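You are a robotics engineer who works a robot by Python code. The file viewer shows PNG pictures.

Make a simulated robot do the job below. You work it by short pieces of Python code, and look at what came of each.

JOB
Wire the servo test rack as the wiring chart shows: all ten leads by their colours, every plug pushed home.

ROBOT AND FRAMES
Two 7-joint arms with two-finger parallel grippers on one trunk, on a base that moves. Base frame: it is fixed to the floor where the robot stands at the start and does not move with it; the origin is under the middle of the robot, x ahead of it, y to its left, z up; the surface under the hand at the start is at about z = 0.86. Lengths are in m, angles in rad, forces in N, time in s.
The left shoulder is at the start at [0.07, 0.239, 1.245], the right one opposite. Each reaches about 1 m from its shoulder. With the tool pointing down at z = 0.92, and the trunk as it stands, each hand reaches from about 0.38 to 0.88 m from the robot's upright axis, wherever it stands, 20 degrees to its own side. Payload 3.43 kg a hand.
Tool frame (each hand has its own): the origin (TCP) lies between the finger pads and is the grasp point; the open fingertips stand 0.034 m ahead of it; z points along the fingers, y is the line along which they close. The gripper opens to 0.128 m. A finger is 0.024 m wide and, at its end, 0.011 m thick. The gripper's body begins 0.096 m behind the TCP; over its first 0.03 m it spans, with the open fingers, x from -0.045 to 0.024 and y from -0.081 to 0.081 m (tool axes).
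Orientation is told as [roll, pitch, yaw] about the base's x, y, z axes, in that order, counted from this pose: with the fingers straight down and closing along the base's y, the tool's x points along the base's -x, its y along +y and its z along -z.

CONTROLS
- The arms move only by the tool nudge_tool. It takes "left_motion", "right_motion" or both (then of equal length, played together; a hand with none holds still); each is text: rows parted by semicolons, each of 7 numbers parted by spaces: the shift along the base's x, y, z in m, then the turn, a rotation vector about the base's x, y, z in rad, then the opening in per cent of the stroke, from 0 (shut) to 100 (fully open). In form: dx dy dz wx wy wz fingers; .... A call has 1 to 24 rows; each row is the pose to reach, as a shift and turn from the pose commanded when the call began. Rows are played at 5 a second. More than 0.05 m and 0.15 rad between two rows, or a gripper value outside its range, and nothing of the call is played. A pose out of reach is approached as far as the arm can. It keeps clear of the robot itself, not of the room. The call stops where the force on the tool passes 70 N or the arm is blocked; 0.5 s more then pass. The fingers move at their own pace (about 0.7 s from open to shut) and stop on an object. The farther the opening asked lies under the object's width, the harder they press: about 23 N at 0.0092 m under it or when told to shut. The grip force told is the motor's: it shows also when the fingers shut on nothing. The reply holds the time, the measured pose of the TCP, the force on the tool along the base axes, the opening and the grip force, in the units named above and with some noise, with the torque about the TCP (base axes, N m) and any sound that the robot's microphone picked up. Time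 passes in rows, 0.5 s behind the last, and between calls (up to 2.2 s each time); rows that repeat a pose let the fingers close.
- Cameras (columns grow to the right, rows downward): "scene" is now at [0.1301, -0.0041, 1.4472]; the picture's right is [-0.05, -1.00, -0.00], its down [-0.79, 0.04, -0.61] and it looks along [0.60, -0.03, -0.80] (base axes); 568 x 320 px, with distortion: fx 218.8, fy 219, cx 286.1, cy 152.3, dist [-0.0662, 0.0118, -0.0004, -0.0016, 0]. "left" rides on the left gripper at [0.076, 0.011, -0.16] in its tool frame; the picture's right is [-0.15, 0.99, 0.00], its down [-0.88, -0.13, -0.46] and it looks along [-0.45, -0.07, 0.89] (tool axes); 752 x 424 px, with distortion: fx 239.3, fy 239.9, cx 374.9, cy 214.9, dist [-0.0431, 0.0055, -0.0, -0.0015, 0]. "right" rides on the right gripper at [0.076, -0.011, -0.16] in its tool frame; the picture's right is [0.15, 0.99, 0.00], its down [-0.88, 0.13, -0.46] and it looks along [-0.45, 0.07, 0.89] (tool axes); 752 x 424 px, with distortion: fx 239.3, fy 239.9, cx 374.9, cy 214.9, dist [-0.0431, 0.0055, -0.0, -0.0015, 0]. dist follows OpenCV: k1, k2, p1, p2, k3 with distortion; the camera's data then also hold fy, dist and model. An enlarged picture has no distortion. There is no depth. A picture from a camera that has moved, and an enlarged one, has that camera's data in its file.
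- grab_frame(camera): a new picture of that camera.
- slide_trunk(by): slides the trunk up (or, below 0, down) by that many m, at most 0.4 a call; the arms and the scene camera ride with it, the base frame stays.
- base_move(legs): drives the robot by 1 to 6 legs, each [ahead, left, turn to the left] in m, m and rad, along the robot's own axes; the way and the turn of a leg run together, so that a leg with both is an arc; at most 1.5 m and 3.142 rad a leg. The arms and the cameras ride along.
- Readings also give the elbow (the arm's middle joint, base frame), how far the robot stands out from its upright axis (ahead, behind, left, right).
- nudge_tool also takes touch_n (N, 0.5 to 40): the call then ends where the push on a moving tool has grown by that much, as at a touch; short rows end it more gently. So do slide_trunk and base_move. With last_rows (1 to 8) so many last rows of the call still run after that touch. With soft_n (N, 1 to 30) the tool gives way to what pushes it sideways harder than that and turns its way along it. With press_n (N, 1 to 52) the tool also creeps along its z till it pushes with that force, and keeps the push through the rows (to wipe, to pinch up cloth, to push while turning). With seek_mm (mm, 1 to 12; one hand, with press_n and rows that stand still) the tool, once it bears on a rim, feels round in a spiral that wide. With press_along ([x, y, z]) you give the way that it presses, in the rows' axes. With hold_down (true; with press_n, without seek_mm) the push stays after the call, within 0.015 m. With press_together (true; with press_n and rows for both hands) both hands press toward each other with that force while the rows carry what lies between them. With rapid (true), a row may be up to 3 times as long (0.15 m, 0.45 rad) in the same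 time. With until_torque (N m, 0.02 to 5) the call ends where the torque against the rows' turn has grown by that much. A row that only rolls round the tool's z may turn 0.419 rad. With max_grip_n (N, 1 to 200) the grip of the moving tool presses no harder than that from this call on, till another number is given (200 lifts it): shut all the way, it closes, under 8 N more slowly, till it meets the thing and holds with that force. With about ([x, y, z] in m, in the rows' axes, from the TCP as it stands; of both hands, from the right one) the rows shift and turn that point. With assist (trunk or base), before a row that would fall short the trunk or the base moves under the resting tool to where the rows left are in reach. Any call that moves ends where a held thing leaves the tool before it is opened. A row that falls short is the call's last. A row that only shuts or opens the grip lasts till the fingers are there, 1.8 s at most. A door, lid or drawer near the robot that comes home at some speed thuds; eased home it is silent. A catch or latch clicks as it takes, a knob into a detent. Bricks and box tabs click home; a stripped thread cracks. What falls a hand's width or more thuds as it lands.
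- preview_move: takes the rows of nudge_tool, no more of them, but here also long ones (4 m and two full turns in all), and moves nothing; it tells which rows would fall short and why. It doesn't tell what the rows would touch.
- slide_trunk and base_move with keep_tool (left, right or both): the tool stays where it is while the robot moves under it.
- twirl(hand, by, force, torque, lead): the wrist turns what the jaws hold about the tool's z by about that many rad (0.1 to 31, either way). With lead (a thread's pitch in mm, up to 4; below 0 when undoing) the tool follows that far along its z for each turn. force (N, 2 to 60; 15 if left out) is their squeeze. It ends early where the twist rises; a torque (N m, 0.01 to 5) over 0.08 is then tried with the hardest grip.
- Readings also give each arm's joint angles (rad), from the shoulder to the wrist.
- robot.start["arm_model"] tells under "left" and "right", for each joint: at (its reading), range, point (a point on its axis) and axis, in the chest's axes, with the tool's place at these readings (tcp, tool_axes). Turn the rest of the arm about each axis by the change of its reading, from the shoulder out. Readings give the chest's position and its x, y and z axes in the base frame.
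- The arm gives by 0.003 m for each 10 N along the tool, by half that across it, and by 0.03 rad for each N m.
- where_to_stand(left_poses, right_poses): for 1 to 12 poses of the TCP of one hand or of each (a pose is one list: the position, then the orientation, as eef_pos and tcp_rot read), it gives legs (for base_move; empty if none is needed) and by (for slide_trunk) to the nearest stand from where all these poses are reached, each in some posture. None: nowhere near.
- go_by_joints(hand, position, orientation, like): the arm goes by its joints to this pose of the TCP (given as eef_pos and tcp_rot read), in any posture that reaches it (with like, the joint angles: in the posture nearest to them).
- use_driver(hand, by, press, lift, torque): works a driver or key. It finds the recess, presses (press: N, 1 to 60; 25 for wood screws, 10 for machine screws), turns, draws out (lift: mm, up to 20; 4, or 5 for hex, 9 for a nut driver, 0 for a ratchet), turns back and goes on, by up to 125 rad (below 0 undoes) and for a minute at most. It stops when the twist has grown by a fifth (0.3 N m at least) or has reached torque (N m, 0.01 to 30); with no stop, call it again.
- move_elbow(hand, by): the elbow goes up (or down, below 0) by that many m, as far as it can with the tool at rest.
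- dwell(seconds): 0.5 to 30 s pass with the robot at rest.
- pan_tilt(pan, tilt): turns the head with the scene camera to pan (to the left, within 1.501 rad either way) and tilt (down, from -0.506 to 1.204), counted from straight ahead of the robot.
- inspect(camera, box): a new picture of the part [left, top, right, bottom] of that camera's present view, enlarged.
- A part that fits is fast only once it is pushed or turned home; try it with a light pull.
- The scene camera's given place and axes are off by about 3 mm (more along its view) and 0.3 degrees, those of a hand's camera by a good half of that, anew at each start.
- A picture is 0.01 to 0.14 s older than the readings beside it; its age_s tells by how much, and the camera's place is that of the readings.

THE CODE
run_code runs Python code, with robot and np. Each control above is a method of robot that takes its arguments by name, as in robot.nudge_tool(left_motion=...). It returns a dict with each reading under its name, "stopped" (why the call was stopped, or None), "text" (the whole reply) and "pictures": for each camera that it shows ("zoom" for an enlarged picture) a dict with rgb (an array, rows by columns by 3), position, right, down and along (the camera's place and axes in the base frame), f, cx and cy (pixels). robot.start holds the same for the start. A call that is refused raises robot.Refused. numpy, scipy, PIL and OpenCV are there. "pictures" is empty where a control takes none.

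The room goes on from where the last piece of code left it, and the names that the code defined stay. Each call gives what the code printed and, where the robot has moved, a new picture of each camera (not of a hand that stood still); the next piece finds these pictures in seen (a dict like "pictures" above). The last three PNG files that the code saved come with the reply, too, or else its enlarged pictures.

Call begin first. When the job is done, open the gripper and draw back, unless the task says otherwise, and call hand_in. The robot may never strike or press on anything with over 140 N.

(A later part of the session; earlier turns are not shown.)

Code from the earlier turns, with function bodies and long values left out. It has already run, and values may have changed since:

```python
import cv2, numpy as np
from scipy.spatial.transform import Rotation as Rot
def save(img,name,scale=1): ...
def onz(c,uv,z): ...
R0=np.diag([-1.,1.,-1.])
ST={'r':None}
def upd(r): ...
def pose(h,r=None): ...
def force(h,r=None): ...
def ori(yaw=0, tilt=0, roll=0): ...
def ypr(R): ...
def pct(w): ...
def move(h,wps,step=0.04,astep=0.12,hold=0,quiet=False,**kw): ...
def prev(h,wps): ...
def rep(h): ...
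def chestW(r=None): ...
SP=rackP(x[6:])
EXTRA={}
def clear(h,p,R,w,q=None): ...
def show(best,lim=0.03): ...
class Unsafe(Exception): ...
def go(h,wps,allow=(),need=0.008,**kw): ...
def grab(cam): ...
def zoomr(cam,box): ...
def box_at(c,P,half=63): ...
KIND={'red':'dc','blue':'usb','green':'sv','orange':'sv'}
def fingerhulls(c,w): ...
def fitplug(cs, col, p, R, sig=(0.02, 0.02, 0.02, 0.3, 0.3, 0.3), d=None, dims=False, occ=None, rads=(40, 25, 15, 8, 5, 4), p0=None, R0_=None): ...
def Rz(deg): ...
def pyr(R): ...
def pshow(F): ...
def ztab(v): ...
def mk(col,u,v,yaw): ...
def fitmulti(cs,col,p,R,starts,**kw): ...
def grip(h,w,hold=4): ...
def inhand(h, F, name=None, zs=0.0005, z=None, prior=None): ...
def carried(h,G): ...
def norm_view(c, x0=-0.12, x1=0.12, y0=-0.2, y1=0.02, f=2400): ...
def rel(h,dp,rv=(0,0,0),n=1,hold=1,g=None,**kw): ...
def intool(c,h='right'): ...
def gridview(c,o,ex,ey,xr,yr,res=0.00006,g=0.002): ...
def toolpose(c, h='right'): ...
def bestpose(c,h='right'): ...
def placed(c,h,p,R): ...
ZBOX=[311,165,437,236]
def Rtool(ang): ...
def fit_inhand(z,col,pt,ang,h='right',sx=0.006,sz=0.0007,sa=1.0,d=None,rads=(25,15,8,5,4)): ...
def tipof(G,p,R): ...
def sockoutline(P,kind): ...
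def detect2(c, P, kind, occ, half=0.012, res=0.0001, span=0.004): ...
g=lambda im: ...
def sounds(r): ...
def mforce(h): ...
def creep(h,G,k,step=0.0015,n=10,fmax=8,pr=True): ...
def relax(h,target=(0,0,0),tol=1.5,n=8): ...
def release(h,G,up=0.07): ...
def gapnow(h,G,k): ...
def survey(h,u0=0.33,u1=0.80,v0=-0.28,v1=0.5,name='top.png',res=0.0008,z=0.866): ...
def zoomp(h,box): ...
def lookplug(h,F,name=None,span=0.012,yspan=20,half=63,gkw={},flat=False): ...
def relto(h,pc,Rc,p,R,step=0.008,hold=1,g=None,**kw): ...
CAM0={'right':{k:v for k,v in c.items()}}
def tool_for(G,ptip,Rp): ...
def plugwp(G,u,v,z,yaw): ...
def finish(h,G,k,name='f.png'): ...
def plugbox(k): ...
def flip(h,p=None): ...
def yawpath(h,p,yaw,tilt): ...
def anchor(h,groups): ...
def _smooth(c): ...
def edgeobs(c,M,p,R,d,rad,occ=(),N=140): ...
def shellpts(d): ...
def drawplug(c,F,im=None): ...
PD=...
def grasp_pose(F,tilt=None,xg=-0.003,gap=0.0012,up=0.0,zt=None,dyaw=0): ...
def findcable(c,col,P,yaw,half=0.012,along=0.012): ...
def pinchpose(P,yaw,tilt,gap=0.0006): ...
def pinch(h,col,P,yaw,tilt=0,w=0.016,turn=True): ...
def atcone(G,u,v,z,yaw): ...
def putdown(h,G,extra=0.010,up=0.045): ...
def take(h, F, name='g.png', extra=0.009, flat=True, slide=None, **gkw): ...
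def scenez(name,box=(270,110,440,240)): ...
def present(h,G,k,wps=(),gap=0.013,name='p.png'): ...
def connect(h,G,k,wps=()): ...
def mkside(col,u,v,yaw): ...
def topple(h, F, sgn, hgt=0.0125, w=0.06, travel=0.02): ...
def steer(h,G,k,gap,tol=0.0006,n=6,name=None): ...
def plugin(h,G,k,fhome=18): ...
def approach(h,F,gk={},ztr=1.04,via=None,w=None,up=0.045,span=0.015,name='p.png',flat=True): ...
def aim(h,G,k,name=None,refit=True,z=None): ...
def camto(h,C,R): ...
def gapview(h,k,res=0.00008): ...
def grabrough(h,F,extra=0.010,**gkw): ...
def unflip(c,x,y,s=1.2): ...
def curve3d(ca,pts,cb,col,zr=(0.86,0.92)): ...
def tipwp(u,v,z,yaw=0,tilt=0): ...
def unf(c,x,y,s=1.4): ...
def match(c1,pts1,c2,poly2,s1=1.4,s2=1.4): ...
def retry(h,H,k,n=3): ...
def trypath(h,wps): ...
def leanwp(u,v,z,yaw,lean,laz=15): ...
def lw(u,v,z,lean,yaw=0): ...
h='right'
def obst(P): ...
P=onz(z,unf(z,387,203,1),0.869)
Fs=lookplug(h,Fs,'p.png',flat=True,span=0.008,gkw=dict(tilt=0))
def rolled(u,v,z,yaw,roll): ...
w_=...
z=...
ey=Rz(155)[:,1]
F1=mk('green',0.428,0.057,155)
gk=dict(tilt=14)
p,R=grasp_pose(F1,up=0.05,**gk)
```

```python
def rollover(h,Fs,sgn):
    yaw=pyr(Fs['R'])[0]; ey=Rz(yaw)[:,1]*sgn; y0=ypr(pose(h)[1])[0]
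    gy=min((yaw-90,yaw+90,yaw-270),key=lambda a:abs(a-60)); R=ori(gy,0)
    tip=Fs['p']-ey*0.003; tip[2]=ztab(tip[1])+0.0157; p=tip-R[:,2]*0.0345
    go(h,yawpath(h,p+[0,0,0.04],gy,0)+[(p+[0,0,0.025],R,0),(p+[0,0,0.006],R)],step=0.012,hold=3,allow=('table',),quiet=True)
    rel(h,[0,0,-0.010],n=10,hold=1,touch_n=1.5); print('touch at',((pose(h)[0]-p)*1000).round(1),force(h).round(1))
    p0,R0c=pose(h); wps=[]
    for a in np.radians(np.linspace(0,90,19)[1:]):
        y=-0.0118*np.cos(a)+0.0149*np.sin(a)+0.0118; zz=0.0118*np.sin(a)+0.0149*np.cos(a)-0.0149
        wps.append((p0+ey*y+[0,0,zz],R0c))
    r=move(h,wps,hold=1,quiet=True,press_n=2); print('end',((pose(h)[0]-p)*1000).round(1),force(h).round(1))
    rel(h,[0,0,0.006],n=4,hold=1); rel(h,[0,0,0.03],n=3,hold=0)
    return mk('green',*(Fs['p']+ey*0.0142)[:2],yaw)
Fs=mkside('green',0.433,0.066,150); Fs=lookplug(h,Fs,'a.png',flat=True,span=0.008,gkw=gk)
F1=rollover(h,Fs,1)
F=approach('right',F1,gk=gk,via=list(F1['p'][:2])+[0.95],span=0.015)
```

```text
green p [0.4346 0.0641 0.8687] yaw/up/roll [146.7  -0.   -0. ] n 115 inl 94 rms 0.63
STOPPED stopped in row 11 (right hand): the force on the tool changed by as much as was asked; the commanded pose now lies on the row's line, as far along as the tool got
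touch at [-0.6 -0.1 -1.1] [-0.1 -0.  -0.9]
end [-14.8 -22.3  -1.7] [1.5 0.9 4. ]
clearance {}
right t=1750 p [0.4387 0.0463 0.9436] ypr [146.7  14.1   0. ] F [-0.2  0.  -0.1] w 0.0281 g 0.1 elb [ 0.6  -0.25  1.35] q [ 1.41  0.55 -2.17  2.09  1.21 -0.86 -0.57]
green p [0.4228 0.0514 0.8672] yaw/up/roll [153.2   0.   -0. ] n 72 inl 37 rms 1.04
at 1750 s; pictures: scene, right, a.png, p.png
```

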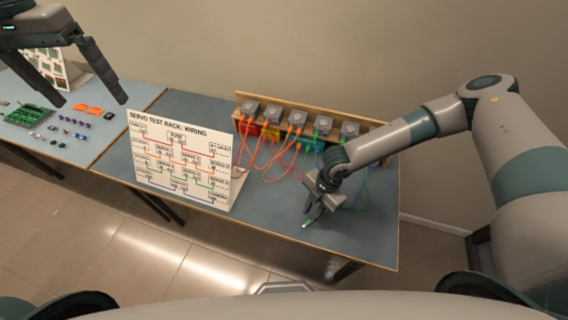

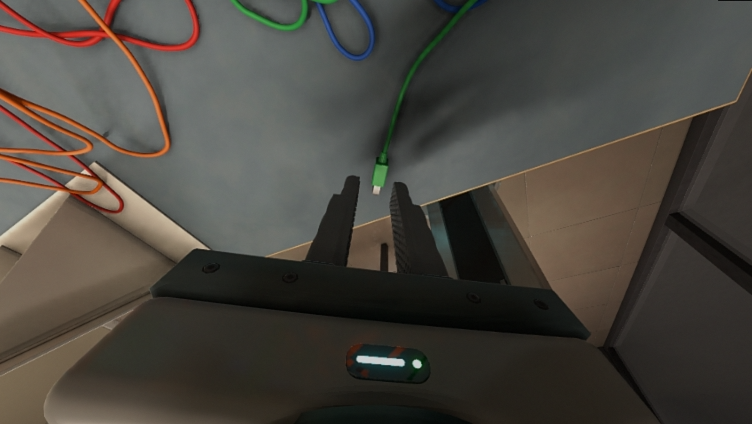

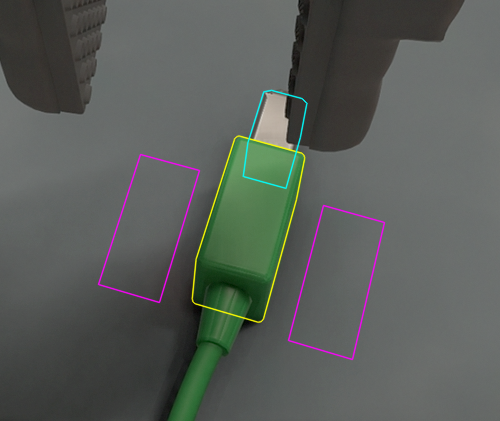

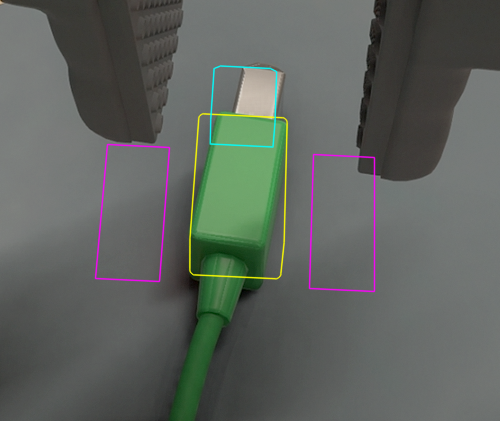

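```python
def topple2(h,F,sgn,hgt=0.0125,w=0.06):
    yaw=pyr(F['R'])[0]; ey=Rz(yaw)[:,1]*sgn; R=ori(yaw,0)
    tip=F['p']+ey*(w/2-F['d'][1]/2-0.005); tip[2]=ztab(tip[1])+hgt; p=tip-R[:,2]*0.0345
    go(h,[(p+[0,0,0.025],R,pct(w)),(p,R)],step=0.012,hold=2,allow=('table',),quiet=True)
    z=zoomp(h,box_at(placed(CAM0[h],h,*pose(h)),F['p'])); pb,Rb=z['tcp']
    F2=fitplug([z],F['col'],F['p'],F['R'],d=F['d'],sig=(0.01,0.01,0.0004,0.01,0.01,0.3),occ=[fingerhulls(z,w)],rads=(15,10,6,4))
    gap=(F2['p']-pb)@ey+w/2-F['d'][1]/2; dz=p[2]-pb[2]; print('gap %.1f dz %.1f'%(gap*1000,dz*1000),F2['inl'],F2['n'])
    p0,Rc=pose(h); p1=p0+ey*(gap-0.0015)+[0,0,dz-0.001]; wps=[(p1,Rc),(p1,Rc)]; p1=p0+ey*gap+[0,0,dz]
    for a in np.radians(np.linspace(0,90,13)):
        wps.append((p1+ey*(0.0126-0.0126*np.cos(a)+hgt*np.sin(a))+[0,0,0.0126*np.sin(a)+hgt*np.cos(a)-hgt],Rc))
    move(h,wps,hold=1,quiet=True,touch_n=5); z=zoomr(h,box_at(placed(CAM0[h],h,*pose(h)),F['p']+ey*0.014)); save(z['rgb'][::-1,::-1],'b.png')
    rel(h,[0,0,0.035],n=3,hold=1)
    return mk(F['col'],*(F2['p']+ey*0.0142)[:2],yaw)
Fs=mkside('green',F['p'][0],F['p'][1],148); Fs=lookplug(h,Fs,'a.png',flat=True,span=0.008,gkw=gk)
F1=topple2(h,Fs,-1)
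F=approach('right',F1,gk=gk,via=list(F1['p'][:2])+[0.95],span=0.015)
```

```text
green p [0.4245 0.0504 0.8688] yaw/up/roll [145.4  -0.    0. ] n 127 inl 96 rms 0.75
gap 4.6 dz -0.2 125 126
clearance {}
right t=1758 p [0.4411 0.0553 0.9442] ypr [145.2  14.2   0.2] F [ 0.4 -0.2  0.7] w 0.0279 g 0.1 elb [ 0.6  -0.25  1.34] q [ 1.4   0.55 -2.15  2.07  1.21 -0.87 -0.56]
green p [0.4345 0.0618 0.8672] yaw/up/roll [135.1  -0.   -0.2] n 127 inl 124 rms 0.42
at 1758 s; pictures: scene, right, a.png, b.png, p.png
```

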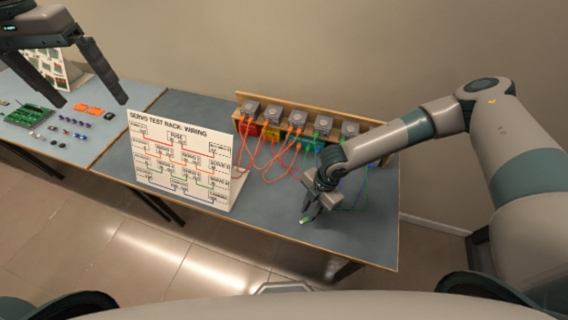

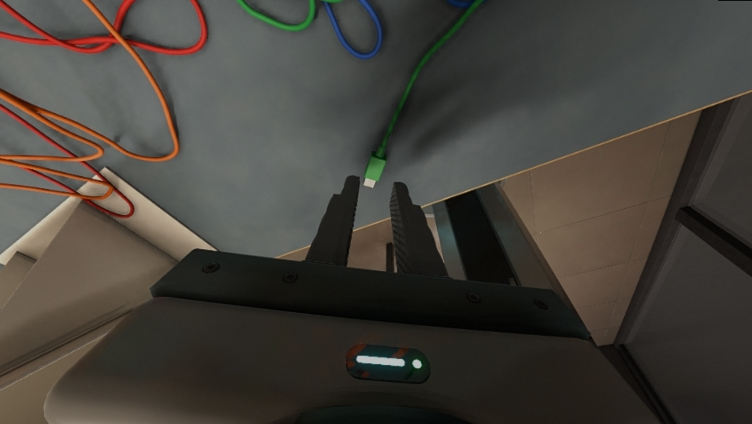

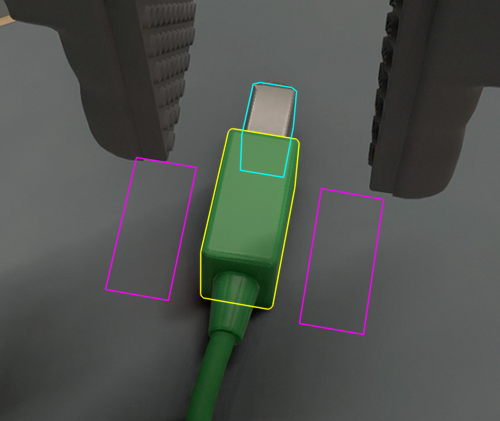

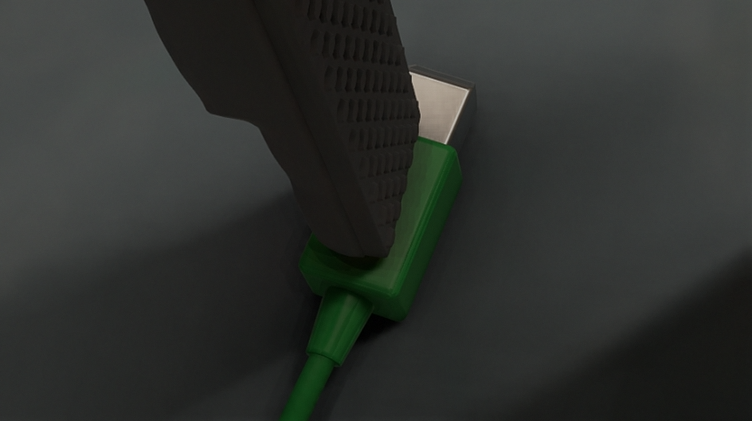

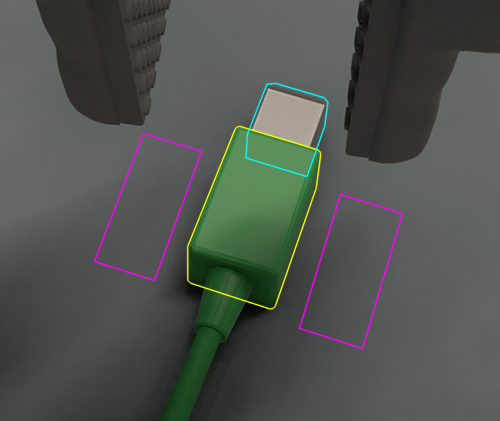

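```python
H=take('right',F,**gk); print(H['ok'])
if H['ok']:
    go(h,[plugwp(H,0.44,0.06,0.92,133),plugwp(H,0.50,0.08,1.01,100),plugwp(H,0.58,0.09,1.05,55),plugwp(H,0.655,0.078,1.025,10)],step=0.015,astep=0.1,hold=1,allow=('table','plug'))
    ok=connect('right',H,'5o',[])
```

```text
clearance {'finger/table': 2}
green p [0.4344 0.061  0.8672] yaw/up/roll [135.1  -0.   -0. ] n 127 inl 120 rms 0.54
F at table [-1.2  0.5  0. ] width 0.0151 grip 22.9 tip off aim mm [-0.4 -0.4 -1.8]
in hand mm [-3.8  0.  31.4] ang 13.9 shift [-0.1 -0.1] nf/nr 53 27 rms 0.21
True
clearance {'finger/table': 14}
right t=1768 p [0.6443 0.0784 1.054 ] ypr [10.5 14.1 -0.2] F [ 0.2 -0.7 -0.5] w 0.0151 g 23.0 elb [ 0.6  -0.26  1.36] q [ 1.4   0.59 -1.74  1.9   1.09 -1.37  1.58]
clearance {'finger/plug5i': 9}
right t=1770 p [0.6969 0.0725 1.0115] ypr [-0.1 13.7 -0.2] F [-0.1  0.2 -0.3] w 0.0151 g 23.1 elb [ 0.59 -0.25  1.34] q [ 1.34  0.56 -1.74  1.68  1.09 -1.31  1.61]
in hand mm [-3.8  0.  31.4] ang 14.0 shift [-0. -0.] nf/nr 53 27 rms 0.47
5o gap 12.5  dv 1.3  dz -0.2 mm score 0.76 sock-model [-0.3 -0.3] plug ypr [-0.1 -0.2 -0.2] F [-0.1  0.2 -0.3]
5o gap 6.7  dv 0.4  dz -0.5 mm score 0.46 sock-model [0.4 0. ] plug ypr [-0.  -0.2 -0.2] F [ 0.6 -1.3  0.2]
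gap:F  4.7:-0,0,-0 | 2.7:-0,0,0 | 0.2:0,-1,0 | -1.1:-1,-0,-0 | -2.9:-2,0,1 | -3.7:-3,-0,0 | -5.7:-3,-0,-0 | -5.8:-6,0,1 | -7.9:-9,-1,2
gap:F  -9.9:-9,-1,5 | -12.6:-8,0,2 | -12.6:-12,-1,3 | -12.7:-16,-0,4 | -12.8:-22,-0,4
gap:F  -12.7:-1,-1,-0 | -12.7:2,-1,0 | -12.6:5,-2,0
gap:F  -12.6:-2,-2,-3 | -12.6:-7,-3,0 | -12.6:-10,-4,1 | -12.7:-15,-4,3
relaxed [-1.   0.5  1.4]
right t=1798 p [0.7075 0.0741 1.0774] ypr [-0.3 13.6  0.2] F [ 0.5 -0.3 -0.7] w 0.023 g 0.1 elb [ 0.6  -0.26  1.37] q [ 1.44  0.58 -1.7   1.73  1.18 -1.38  1.58]
green p [0.7333 0.0747 0.9823] yaw/up/roll [-0.1  0.4 -1.2] n 123 inl 123 rms 0.40
at 1798 s; pictures: scene, right, g.png, p.png, f.png
```

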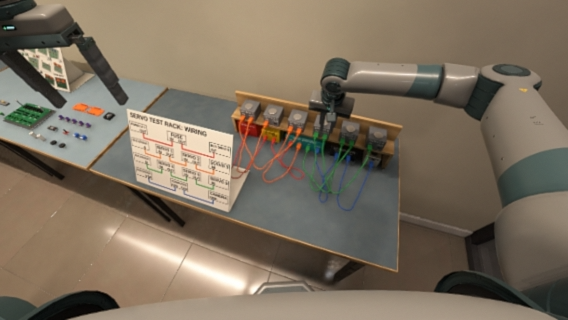

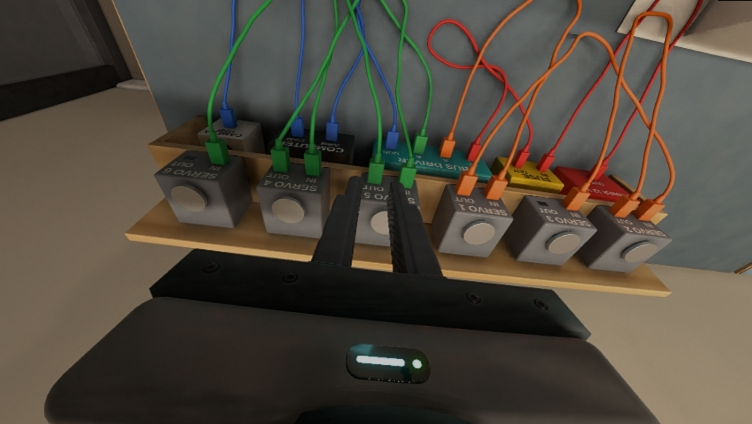

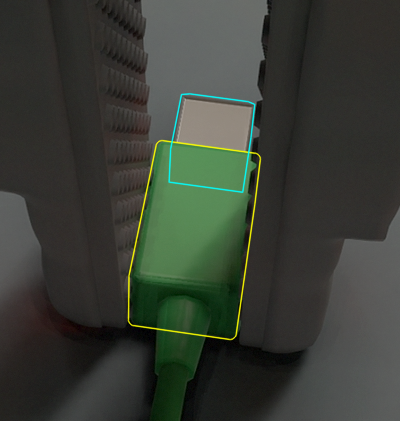

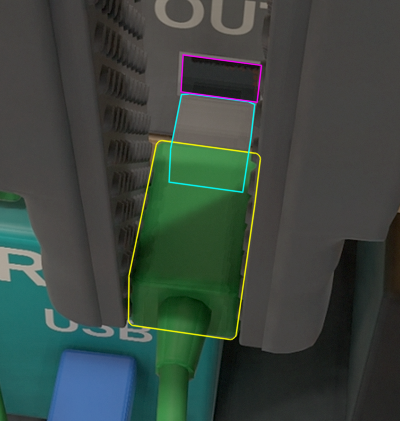

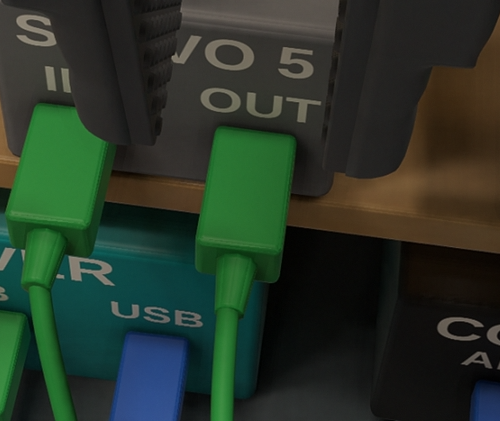

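```python
import dis
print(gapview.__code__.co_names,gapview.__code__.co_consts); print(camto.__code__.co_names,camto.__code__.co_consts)
go(h,[([0.69,0.07,1.14],ori(0,5),100)],hold=0,allow=('plug',))
x=camto('right',[0.742,-0.05,1.27],ori(0,-8)); print(type(x), x if isinstance(x,tuple) else '')
```

```text
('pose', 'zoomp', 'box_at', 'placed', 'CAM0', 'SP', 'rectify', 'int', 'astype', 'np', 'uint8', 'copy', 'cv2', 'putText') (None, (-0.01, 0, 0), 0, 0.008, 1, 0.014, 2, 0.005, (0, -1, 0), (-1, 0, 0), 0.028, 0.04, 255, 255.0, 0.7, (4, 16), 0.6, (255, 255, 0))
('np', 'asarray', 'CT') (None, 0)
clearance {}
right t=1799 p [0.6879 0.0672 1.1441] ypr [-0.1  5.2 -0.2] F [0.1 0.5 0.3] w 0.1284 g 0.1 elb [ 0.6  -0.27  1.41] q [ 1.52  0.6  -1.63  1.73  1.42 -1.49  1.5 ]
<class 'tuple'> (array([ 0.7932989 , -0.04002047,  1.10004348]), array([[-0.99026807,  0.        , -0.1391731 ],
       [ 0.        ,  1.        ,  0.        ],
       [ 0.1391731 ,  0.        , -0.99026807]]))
at 1799 s; pictures: scene, right
```

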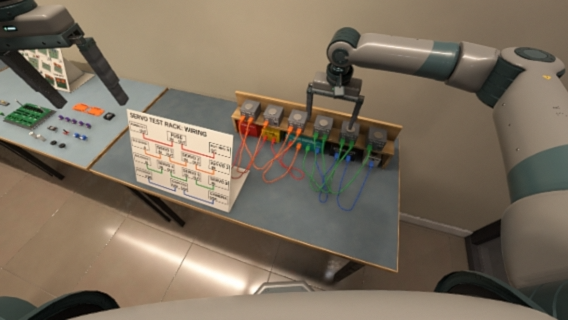

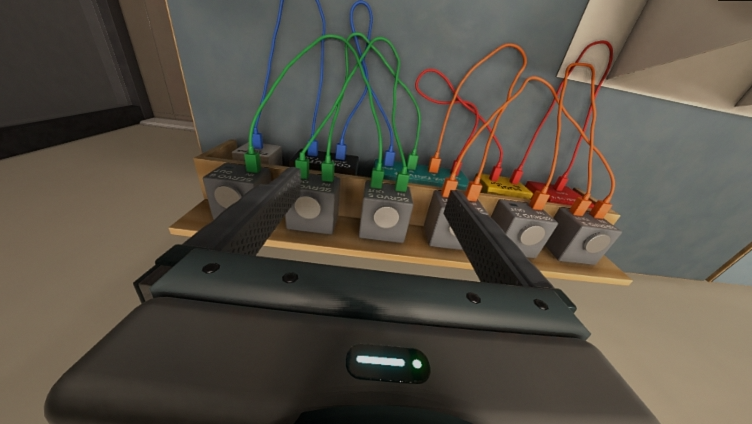

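```python
tiles={}
def look(keys,u,v,z=1.28):
    go('right',[camto('right',[u,v,z],ori(0,-8))],hold=2,quiet=True,step=0.025)
    for k in keys: tiles[k]=gapview('right',k,res=0.0001)
look(['5i','5o','4i'],0.735,0.05); look(['4o','6i'],0.735,-0.06)
look(['CU','CAM'],0.685,-0.09); look(['ARM','USB'],0.685,0.05); look(['B','A','DC'],0.685,0.17)
look(['1o','1i'],0.735,0.18)
print(tiles['5i'].shape)
save(np.hstack([tiles[k] for k in ['1i','1o','5i','5o']]),'a.png'); save(np.hstack([tiles[k] for k in ['4i','4o','6i','CU']]),'b.png'); save(np.hstack([tiles[k] for k in ['DC','A','B','USB','ARM','CAM']]),'c.png',0.85)
```

```text
(400, 280, 3)
at 1810 s; pictures: scene, right, a.png, b.png, c.png
```

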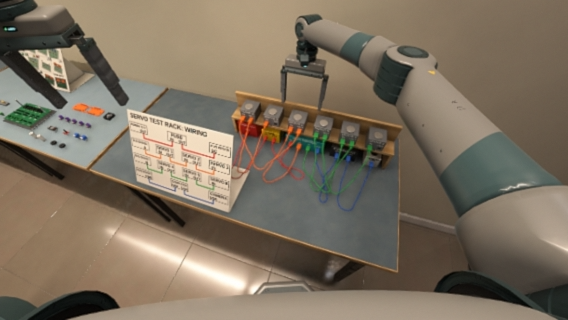

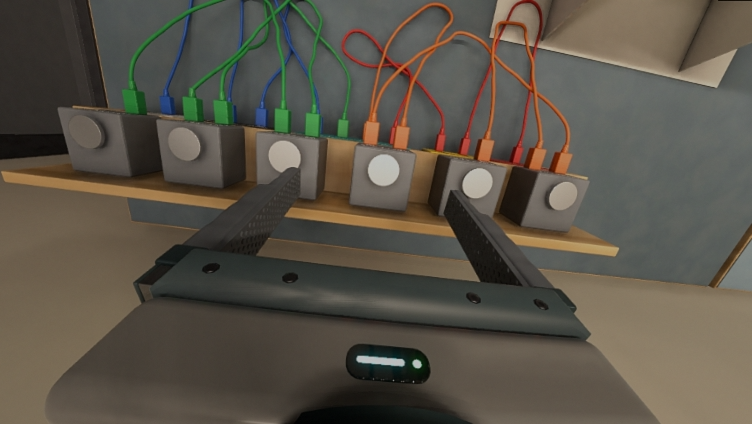

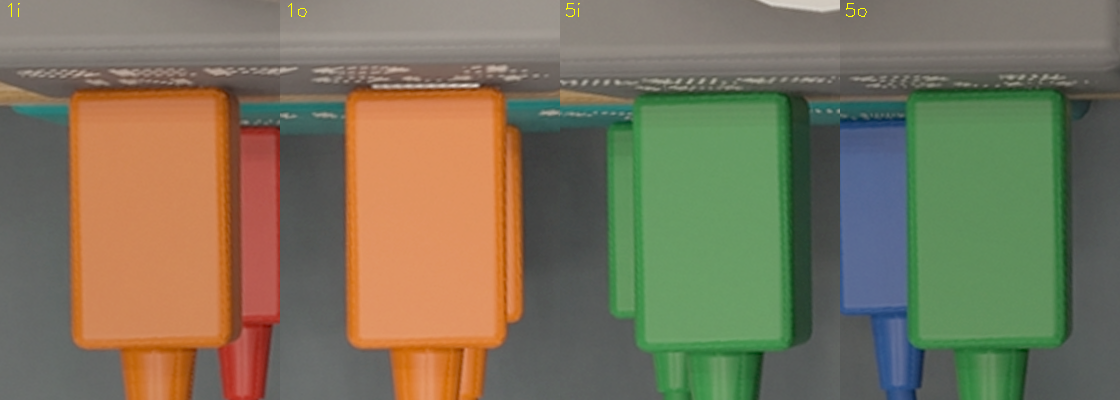

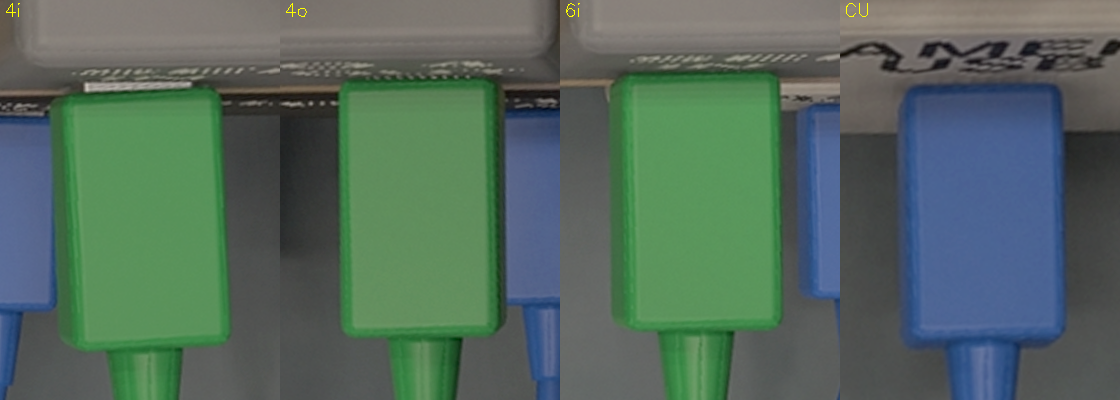

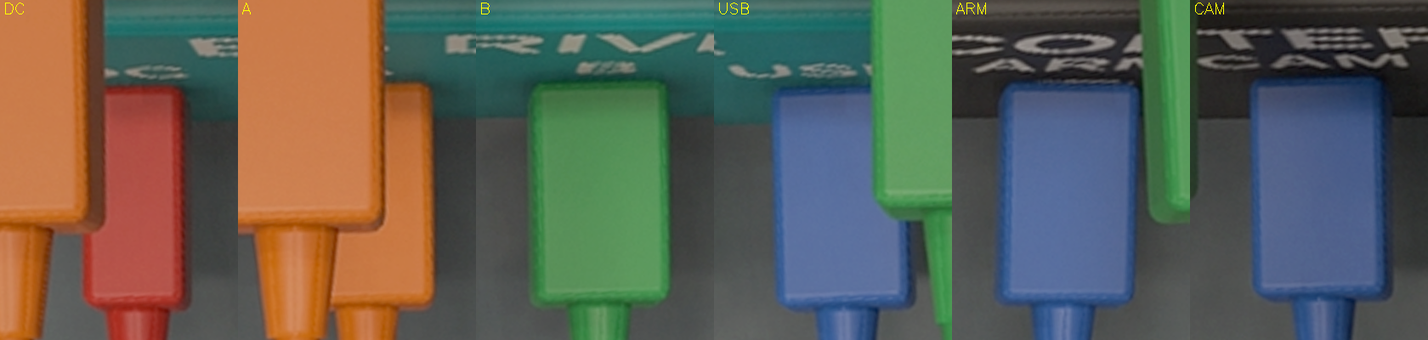

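```python
look(['USB'],0.69,0.19); look(['A'],0.69,0.08); 
look(['DC','Fo'],0.69,0.27)
r=prev('right',[camto('right',[0.735,0.33,1.28],ori(0,-8))])
save(np.hstack([tiles[k] for k in ['Fo','DC','A','USB']]),'a.png')
```

```text
right hand would fall short: row 1 (row 1: the arm is stretched; short by 0.071 m and 0.0 rad; no clear posture reaches the last pose from here; it does with the base 0.2 m ahead and 0.0 to the left; with assist the robot looks for a place from which the rows are in reach)
at 1816 s; pictures: scene, right, a.png
```

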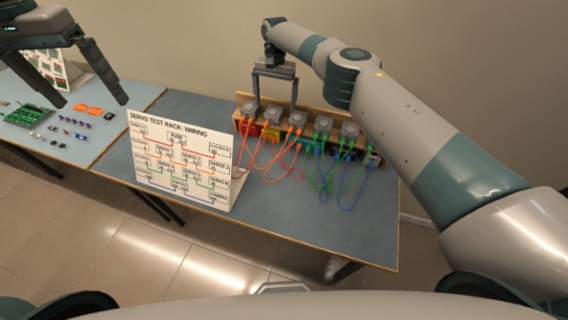

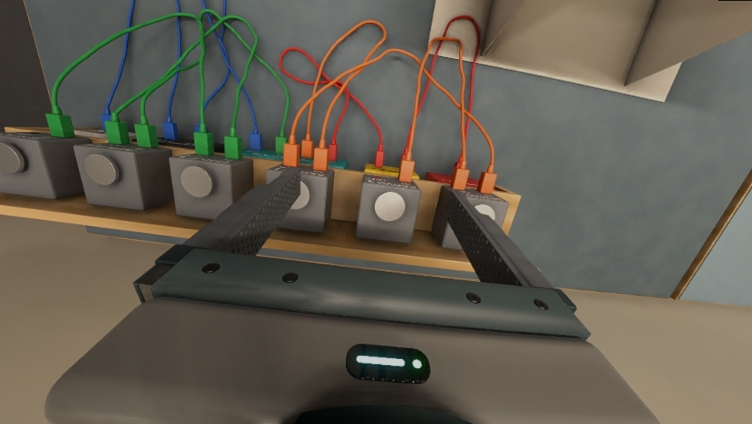

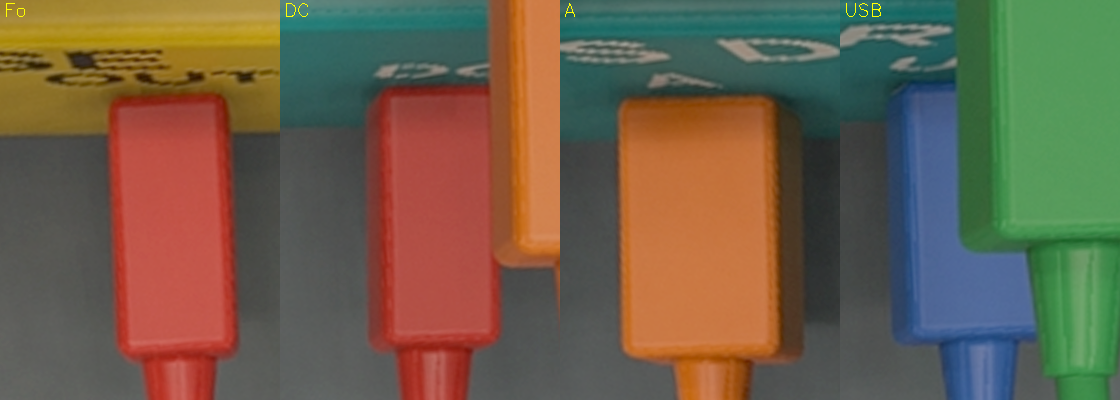

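```python
go(h,[([0.68,0.15,1.18],ori(0,0)),([0.58,-0.15,1.25],ori(10,0))],hold=0)
r=upd(robot.base_move(legs=[[0,0,-0.356],[0.0,0.29,0]])); print(r['stopped'],r['robot x, y, heading'],chestW()[0]); rep('right'); rep('left')
```

```text
clearance {}
right t=1820 p [ 0.5798 -0.1516  1.2503] ypr [10.1 -0.2 -0.2] F [-0.5 -0.2 -0.3] w 0.1284 g 0.2 elb [ 0.5  -0.48  1.46] q [ 1.68  1.16 -1.52  2.23  1.69 -1.66  1.27]
None [0.1249, 0.2604, -0.342] [0.03475675 0.2953621  1.4328    ]
right t=1823 p [ 0.489  -0.0452  1.2513] ypr [-10.8  -0.2  -0.3] F [0.4 0.5 1. ] w 0.1284 g 0.1 elb [ 0.3  -0.33  1.46] q [ 1.67  1.16 -1.52  2.23  1.69 -1.66  1.27]
left t=1823 p [0.523  0.6777 1.3746] ypr [-0.5 -0.3 -0.5] F [ 0.4 -0.5  0.2] w 0.1275 g 0.0 elb [0.29 0.91 1.53] q [ 2.08  1.14 -1.7   1.99  1.91 -1.78  0.86]
at 1823 s; pictures: scene, right, left
```

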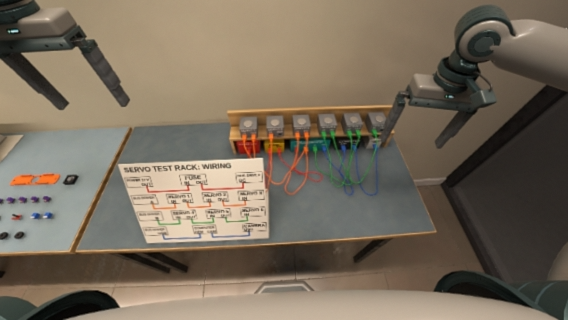

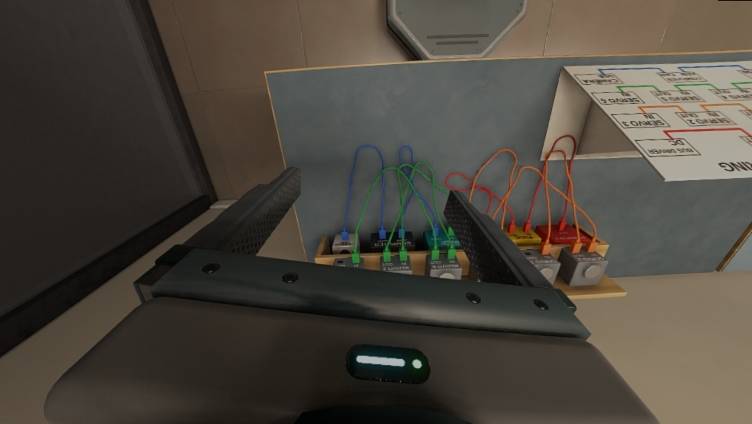

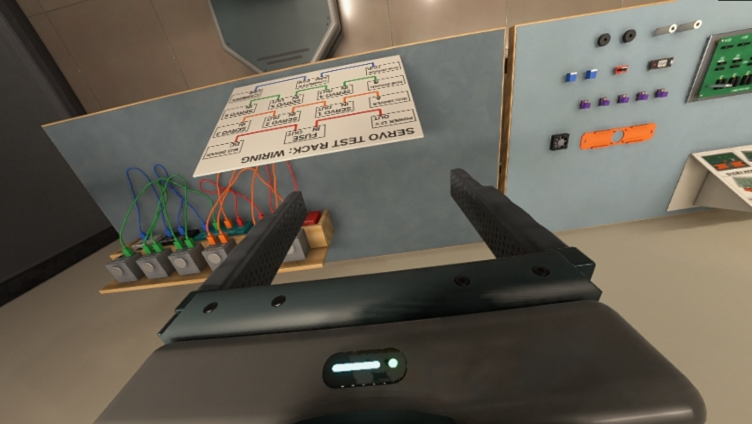

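```python
go(h,[([0.66,0.12,1.18],ori(0,-5))],hold=0)
look(['3i','2o','2i'],0.735,0.33); look(['Fi','P'],0.69,0.385)
save(np.hstack([tiles[k] for k in ['2i','2o','3i','P','Fi']]),'a.png')
scenez('s.png',(115,150,280,250))
```

```text
clearance {}
right t=1826 p [0.6616 0.1177 1.1796] ypr [-0.4 -4.9  0.2] F [ 0.   0.2 -0.2] w 0.1284 g 0.0 elb [ 0.48 -0.15  1.42] q [ 1.54  0.58 -1.57  1.61  1.62 -1.6   1.03]
right hand would fall short: row 1 (row 1: the arm is stretched; short by 0.019 m and 0.0 rad; no clear posture reaches the last pose from here; it does with the base 0.1 m ahead and 0.0 to the left; it does with the tool turned by [0.227, -0.471, -0.052] rad about the base axes; with assist the robot looks for a place from which the rows are in reach)
Traceback (most recent call last):
  File "code221", line 2, in <module>
    look(['3i','2o','2i'],0.735,0.33); look(['Fi','P'],0.69,0.385)
    ~~~~^^^^^^^^^^^^^^^^^^^^^^^^^^^^^
  File "code218", line 3, in look
    go('right',[camto('right',[u,v,z],ori(0,-8))],hold=2,quiet=True,step=0.025)
    ~~^^^^^^^^^^^^^^^^^^^^^^^^^^^^^^^^^^^^^^^^^^^^^^^^^^^^^^^^^^^^^^^^^^^^^^^^^
Unsafe: reach
at 1826 s; pictures: scene, right
```

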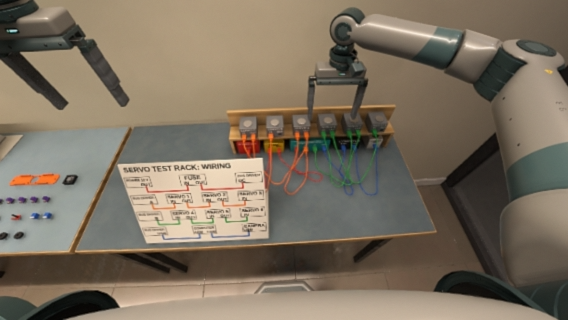

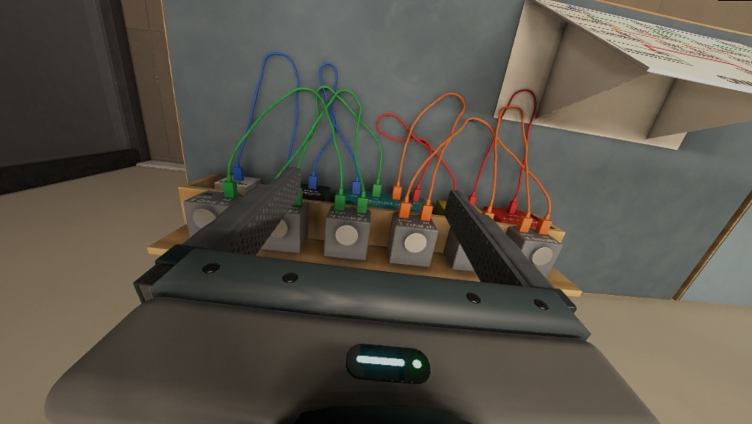

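```python
def look(keys,u,v,z=1.28,R=None):
    go('right',[camto('right',[u,v,z],ori(0,-8) if R is None else R)],hold=2,quiet=True,step=0.025,astep=0.08)
    for k in keys: tiles[k]=gapview('right',k,res=0.0001)
RL=leanwp(0,0,0,-15,14,80)[1]
look(['3i','2o','2i'],0.735,0.30,R=RL); look(['Fi','P'],0.69,0.365,R=RL)
save(np.hstack([tiles[k] for k in ['2i','2o','3i','P','Fi']]),'a.png')
scenez('s.png',(115,150,280,250))
```

```text
at 1831 s; pictures: scene, right, a.png, s.png
```

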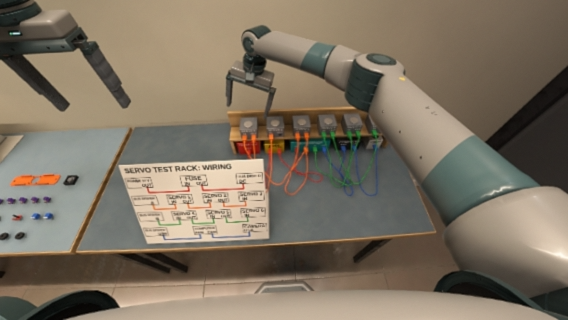

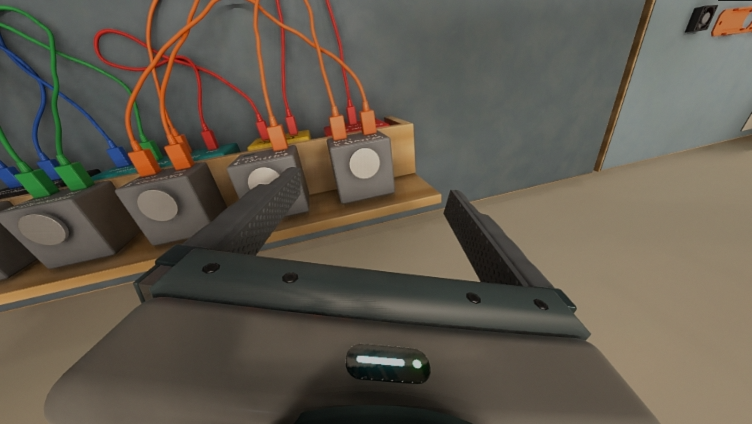

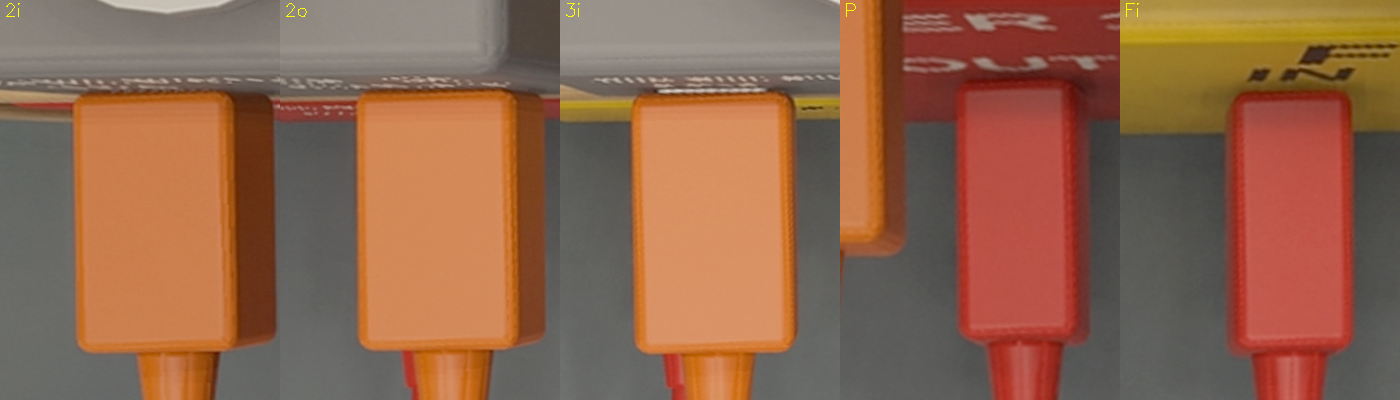

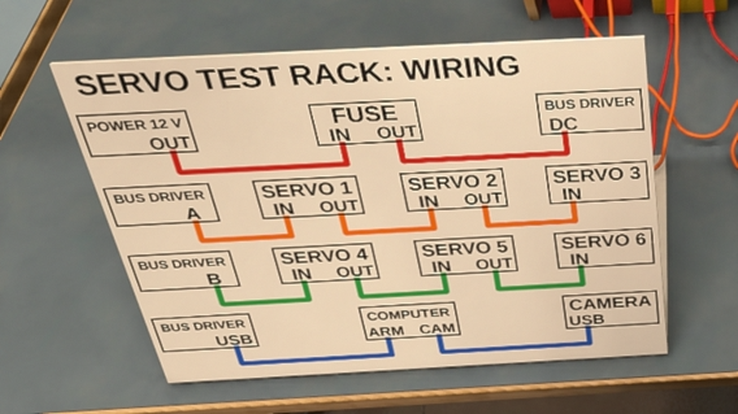

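```python
def reseat(k,col,tilt):
    h='right'; d=np.array(PD[KIND[col]]); F=dict(col=col,d=d,p=SP[k]+[-d[0]/2,0,0],R=np.eye(3)); bx=EXTRA.pop('plug'+k)
    try:
        gp=lambda F:grasp_pose(F,tilt=tilt,xg=-0.005,zt=F['p'][2]-d[2]/2)
        p,R=gp(F); top=p-R[:,2]*((1.14-p[2])/-R[2,2])
        go(h,[(top,R,pct(0.024)),(p-R[:,2]*0.035,R)],hold=2,allow=('table','plug'),step=0.02,quiet=True)
        for back in (0.014,0.0):
            z=zoomp(h,box_at(placed(CAM0[h],h,*pose(h)),F['p']))
            F2=fitplug([z],col,F['p'],np.eye(3),d=d,sig=(0.01,0.01,0.0005,0.02,0.02,0.02),occ=[fingerhulls(z,0.024)],rads=(15,10,6,4))
            if np.linalg.norm(F2['p']-F['p'])>0.004 or F2['inl']<45: pshow(F2); raise Unsafe('fit')
            F2['R']=np.eye(3); p,R=gp(F2); relto(h,*z['tcp'],p-R[:,2]*back,R,step=0.005,hold=2,touch_n=5)
        if pose(h)[0][2]>p[2]+0.004: raise Unsafe('stopped high')
        move(h,[(None,None,0)],hold=4,quiet=True); print(k,'width',ST['r']['right_gripper_width'],force(h).round(1))
        relax(h,target=(-2,0,0),tol=2); pb,Rb=pose(h); G=dict(col=col,d=d,pt=Rb.T@(F['p']-pb),Rt=Rb.T)
        creep(h,G,k,step=0.0015,n=10,fmax=16); print(relax(h,target=(-6,0,0),tol=2.5).round(1))
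        release(h,G); p,R=pose(h)
        if p[2]<1.12: go(h,[(p-R[:,2]*((1.14-p[2])/-R[2,2]),R)],allow=('plug',),step=0.02,quiet=True)
    finally: EXTRA['plug'+k]=bx
go(h,[([0.69,0.31,1.16],ori(0,5))],hold=0)
reseat('3i','orange',11)
move(h,[(None,None,100)],hold=3,quiet=True)
look(['3i'],0.735,0.30,R=RL); save(tiles['3i'],'a.png')
```

```text
clearance {}
right t=1833 p [0.6907 0.316  1.1626] ypr [-0.1  5.   0.1] F [ 0.1 -0.5 -0.1] w 0.1284 g 0.1 elb [0.53 0.01 1.43] q [ 1.56  0.18 -1.64  1.43  1.48 -1.46  1.26]
3i width 0.0148 [-1.1  0.2 -0.2]
gap:F  -13.0:-3,0,2 | -13.1:-6,-3,1 | -13.1:-10,-1,1 | -13.2:-12,-2,1 | -13.0:-14,-3,3 | -13.1:-15,-4,2 | -13.1:-20,-5,3
[-6.   1.8 -2.5]
right t=1851 p [0.7124 0.3192 1.0823] ypr [ 0.1 11.1 -0.3] F [ 0.6 -0.5  0.3] w 0.0229 g 0.0 elb [0.52 0.02 1.38] q [ 1.46  0.16 -1.71  1.39  1.29 -1.34  1.28]
at 1856 s; pictures: scene, right, a.png
```

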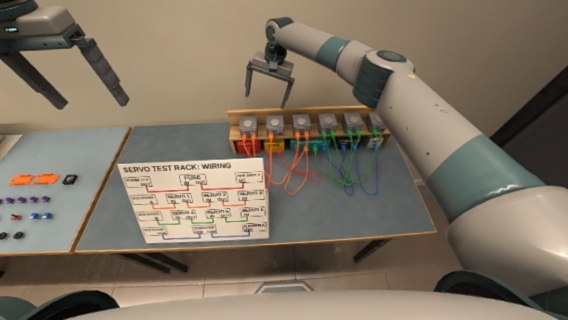

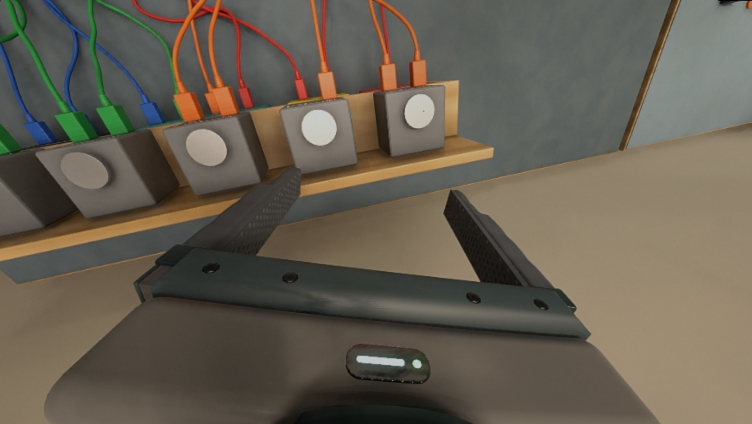

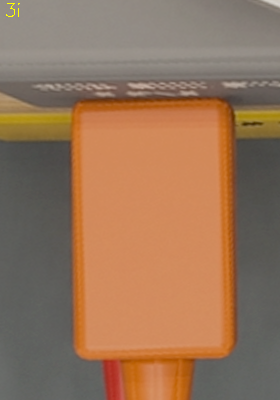

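```python
go(h,[([0.70,0.20,1.16],ori(0,8))],hold=0,quiet=True)
reseat('1o','orange',14)
d=np.array(PD['usb']); FA=dict(col='blue',d=d,p=SP['ARM']+[-d[0]/2,0,0],R=np.eye(3))
p,R=grasp_pose(FA,tilt=18,xg=-0.005,zt=FA['p'][2]-d[2]/2); bx=EXTRA.pop('plugARM'); show(clear(h,p,R,0.024)); EXTRA['plugARM']=bx
go(h,[([0.66,0.008,1.14],R),(p-R[:,2]*0.14,R)],hold=1,allow=('plug',))
c=grab(h); save(c['rgb'][::-1,::-1],'a.png',1.5)
```

```text
1o width 0.0148 [-1.1 -0.6  0.1]
gap:F  -13.0:-2,-0,0 | -13.0:-6,-1,0 | -13.1:-9,-2,2 | -14.5:-12,-2,2 | -14.5:-17,-1,5
[-5.5 -2.8 -0.3]
right t=1874 p [0.7089 0.1775 1.0824] ypr [ 0.1 14.   0.3] F [-0.5  0.3  0.3] w 0.023 g 0.1 elb [ 0.49 -0.12  1.37] q [ 1.43  0.48 -1.68  1.65  1.2  -1.31  1.23]
clearance {'finger/plug4i': 1, 'finger/plug4o': 3, 'finger/rack': 5, 'body/rack': 12, 'finger/plugCAM': 17, 'finger/table': 26, 'finger/plug5o': 29, 'body/plug4o': 30}
clearance {}
right t=1878 p [0.6765 0.0091 1.0561] ypr [-0.1 17.8  0.1] F [0.7 0.1 0.3] w 0.023 g 0.1 elb [ 0.4  -0.25  1.37] q [ 1.39  0.85 -1.72  1.83  1.09 -1.18  1.1 ]
at 1878 s; pictures: scene, right, a.png
```

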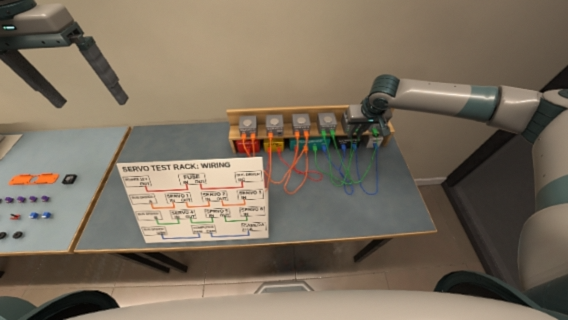

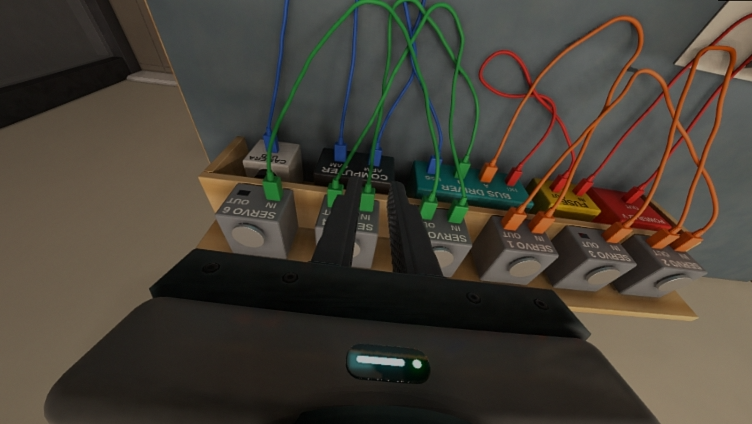

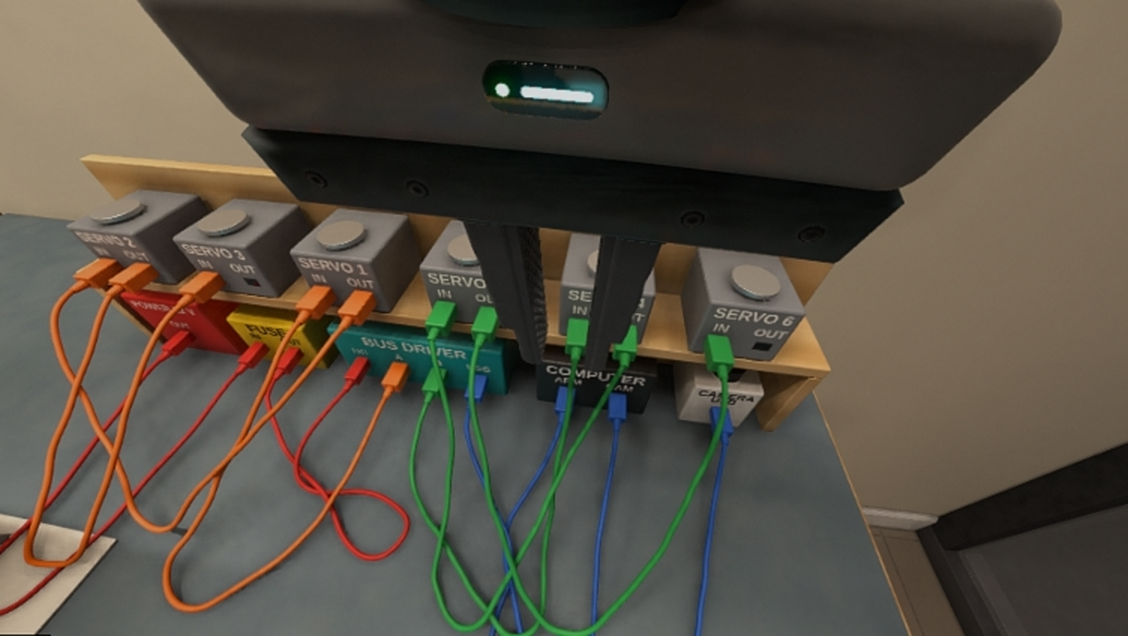

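```python
reseat('4i','green',14)
move(h,[(None,None,100)],hold=3,quiet=True)
look(['4i','4o'],0.735,0.0); look(['1o','1i'],0.735,0.18); look(['ARM'],0.70,0.10); t1=tiles['ARM']; look(['USB','CAM'],0.70,0.03)
save(np.hstack([tiles[k] for k in ['1i','1o','4i','4o']]),'a.png'); save(np.hstack([tiles['USB'],t1,tiles['CAM']]),'b.png',1.3)
```

```text
4i width 0.0147 [-0.4  0.3  0.3]
gap:F  -13.1:-4,-1,1 | -13.1:-7,-1,1 | -13.8:-10,-1,3 | -13.8:-12,-1,4 | -14.0:-17,-0,4
[-6.5 -2.  -0.8]
right t=1894 p [0.7078 0.0052 1.0824] ypr [-0.1 13.8 -0.1] F [-0.1  0.1  0.8] w 0.023 g 0.0 elb [ 0.42 -0.23  1.38] q [ 1.42  0.8  -1.65  1.69  1.24 -1.25  0.95]
at 1905 s; pictures: scene, right, a.png, b.png
```

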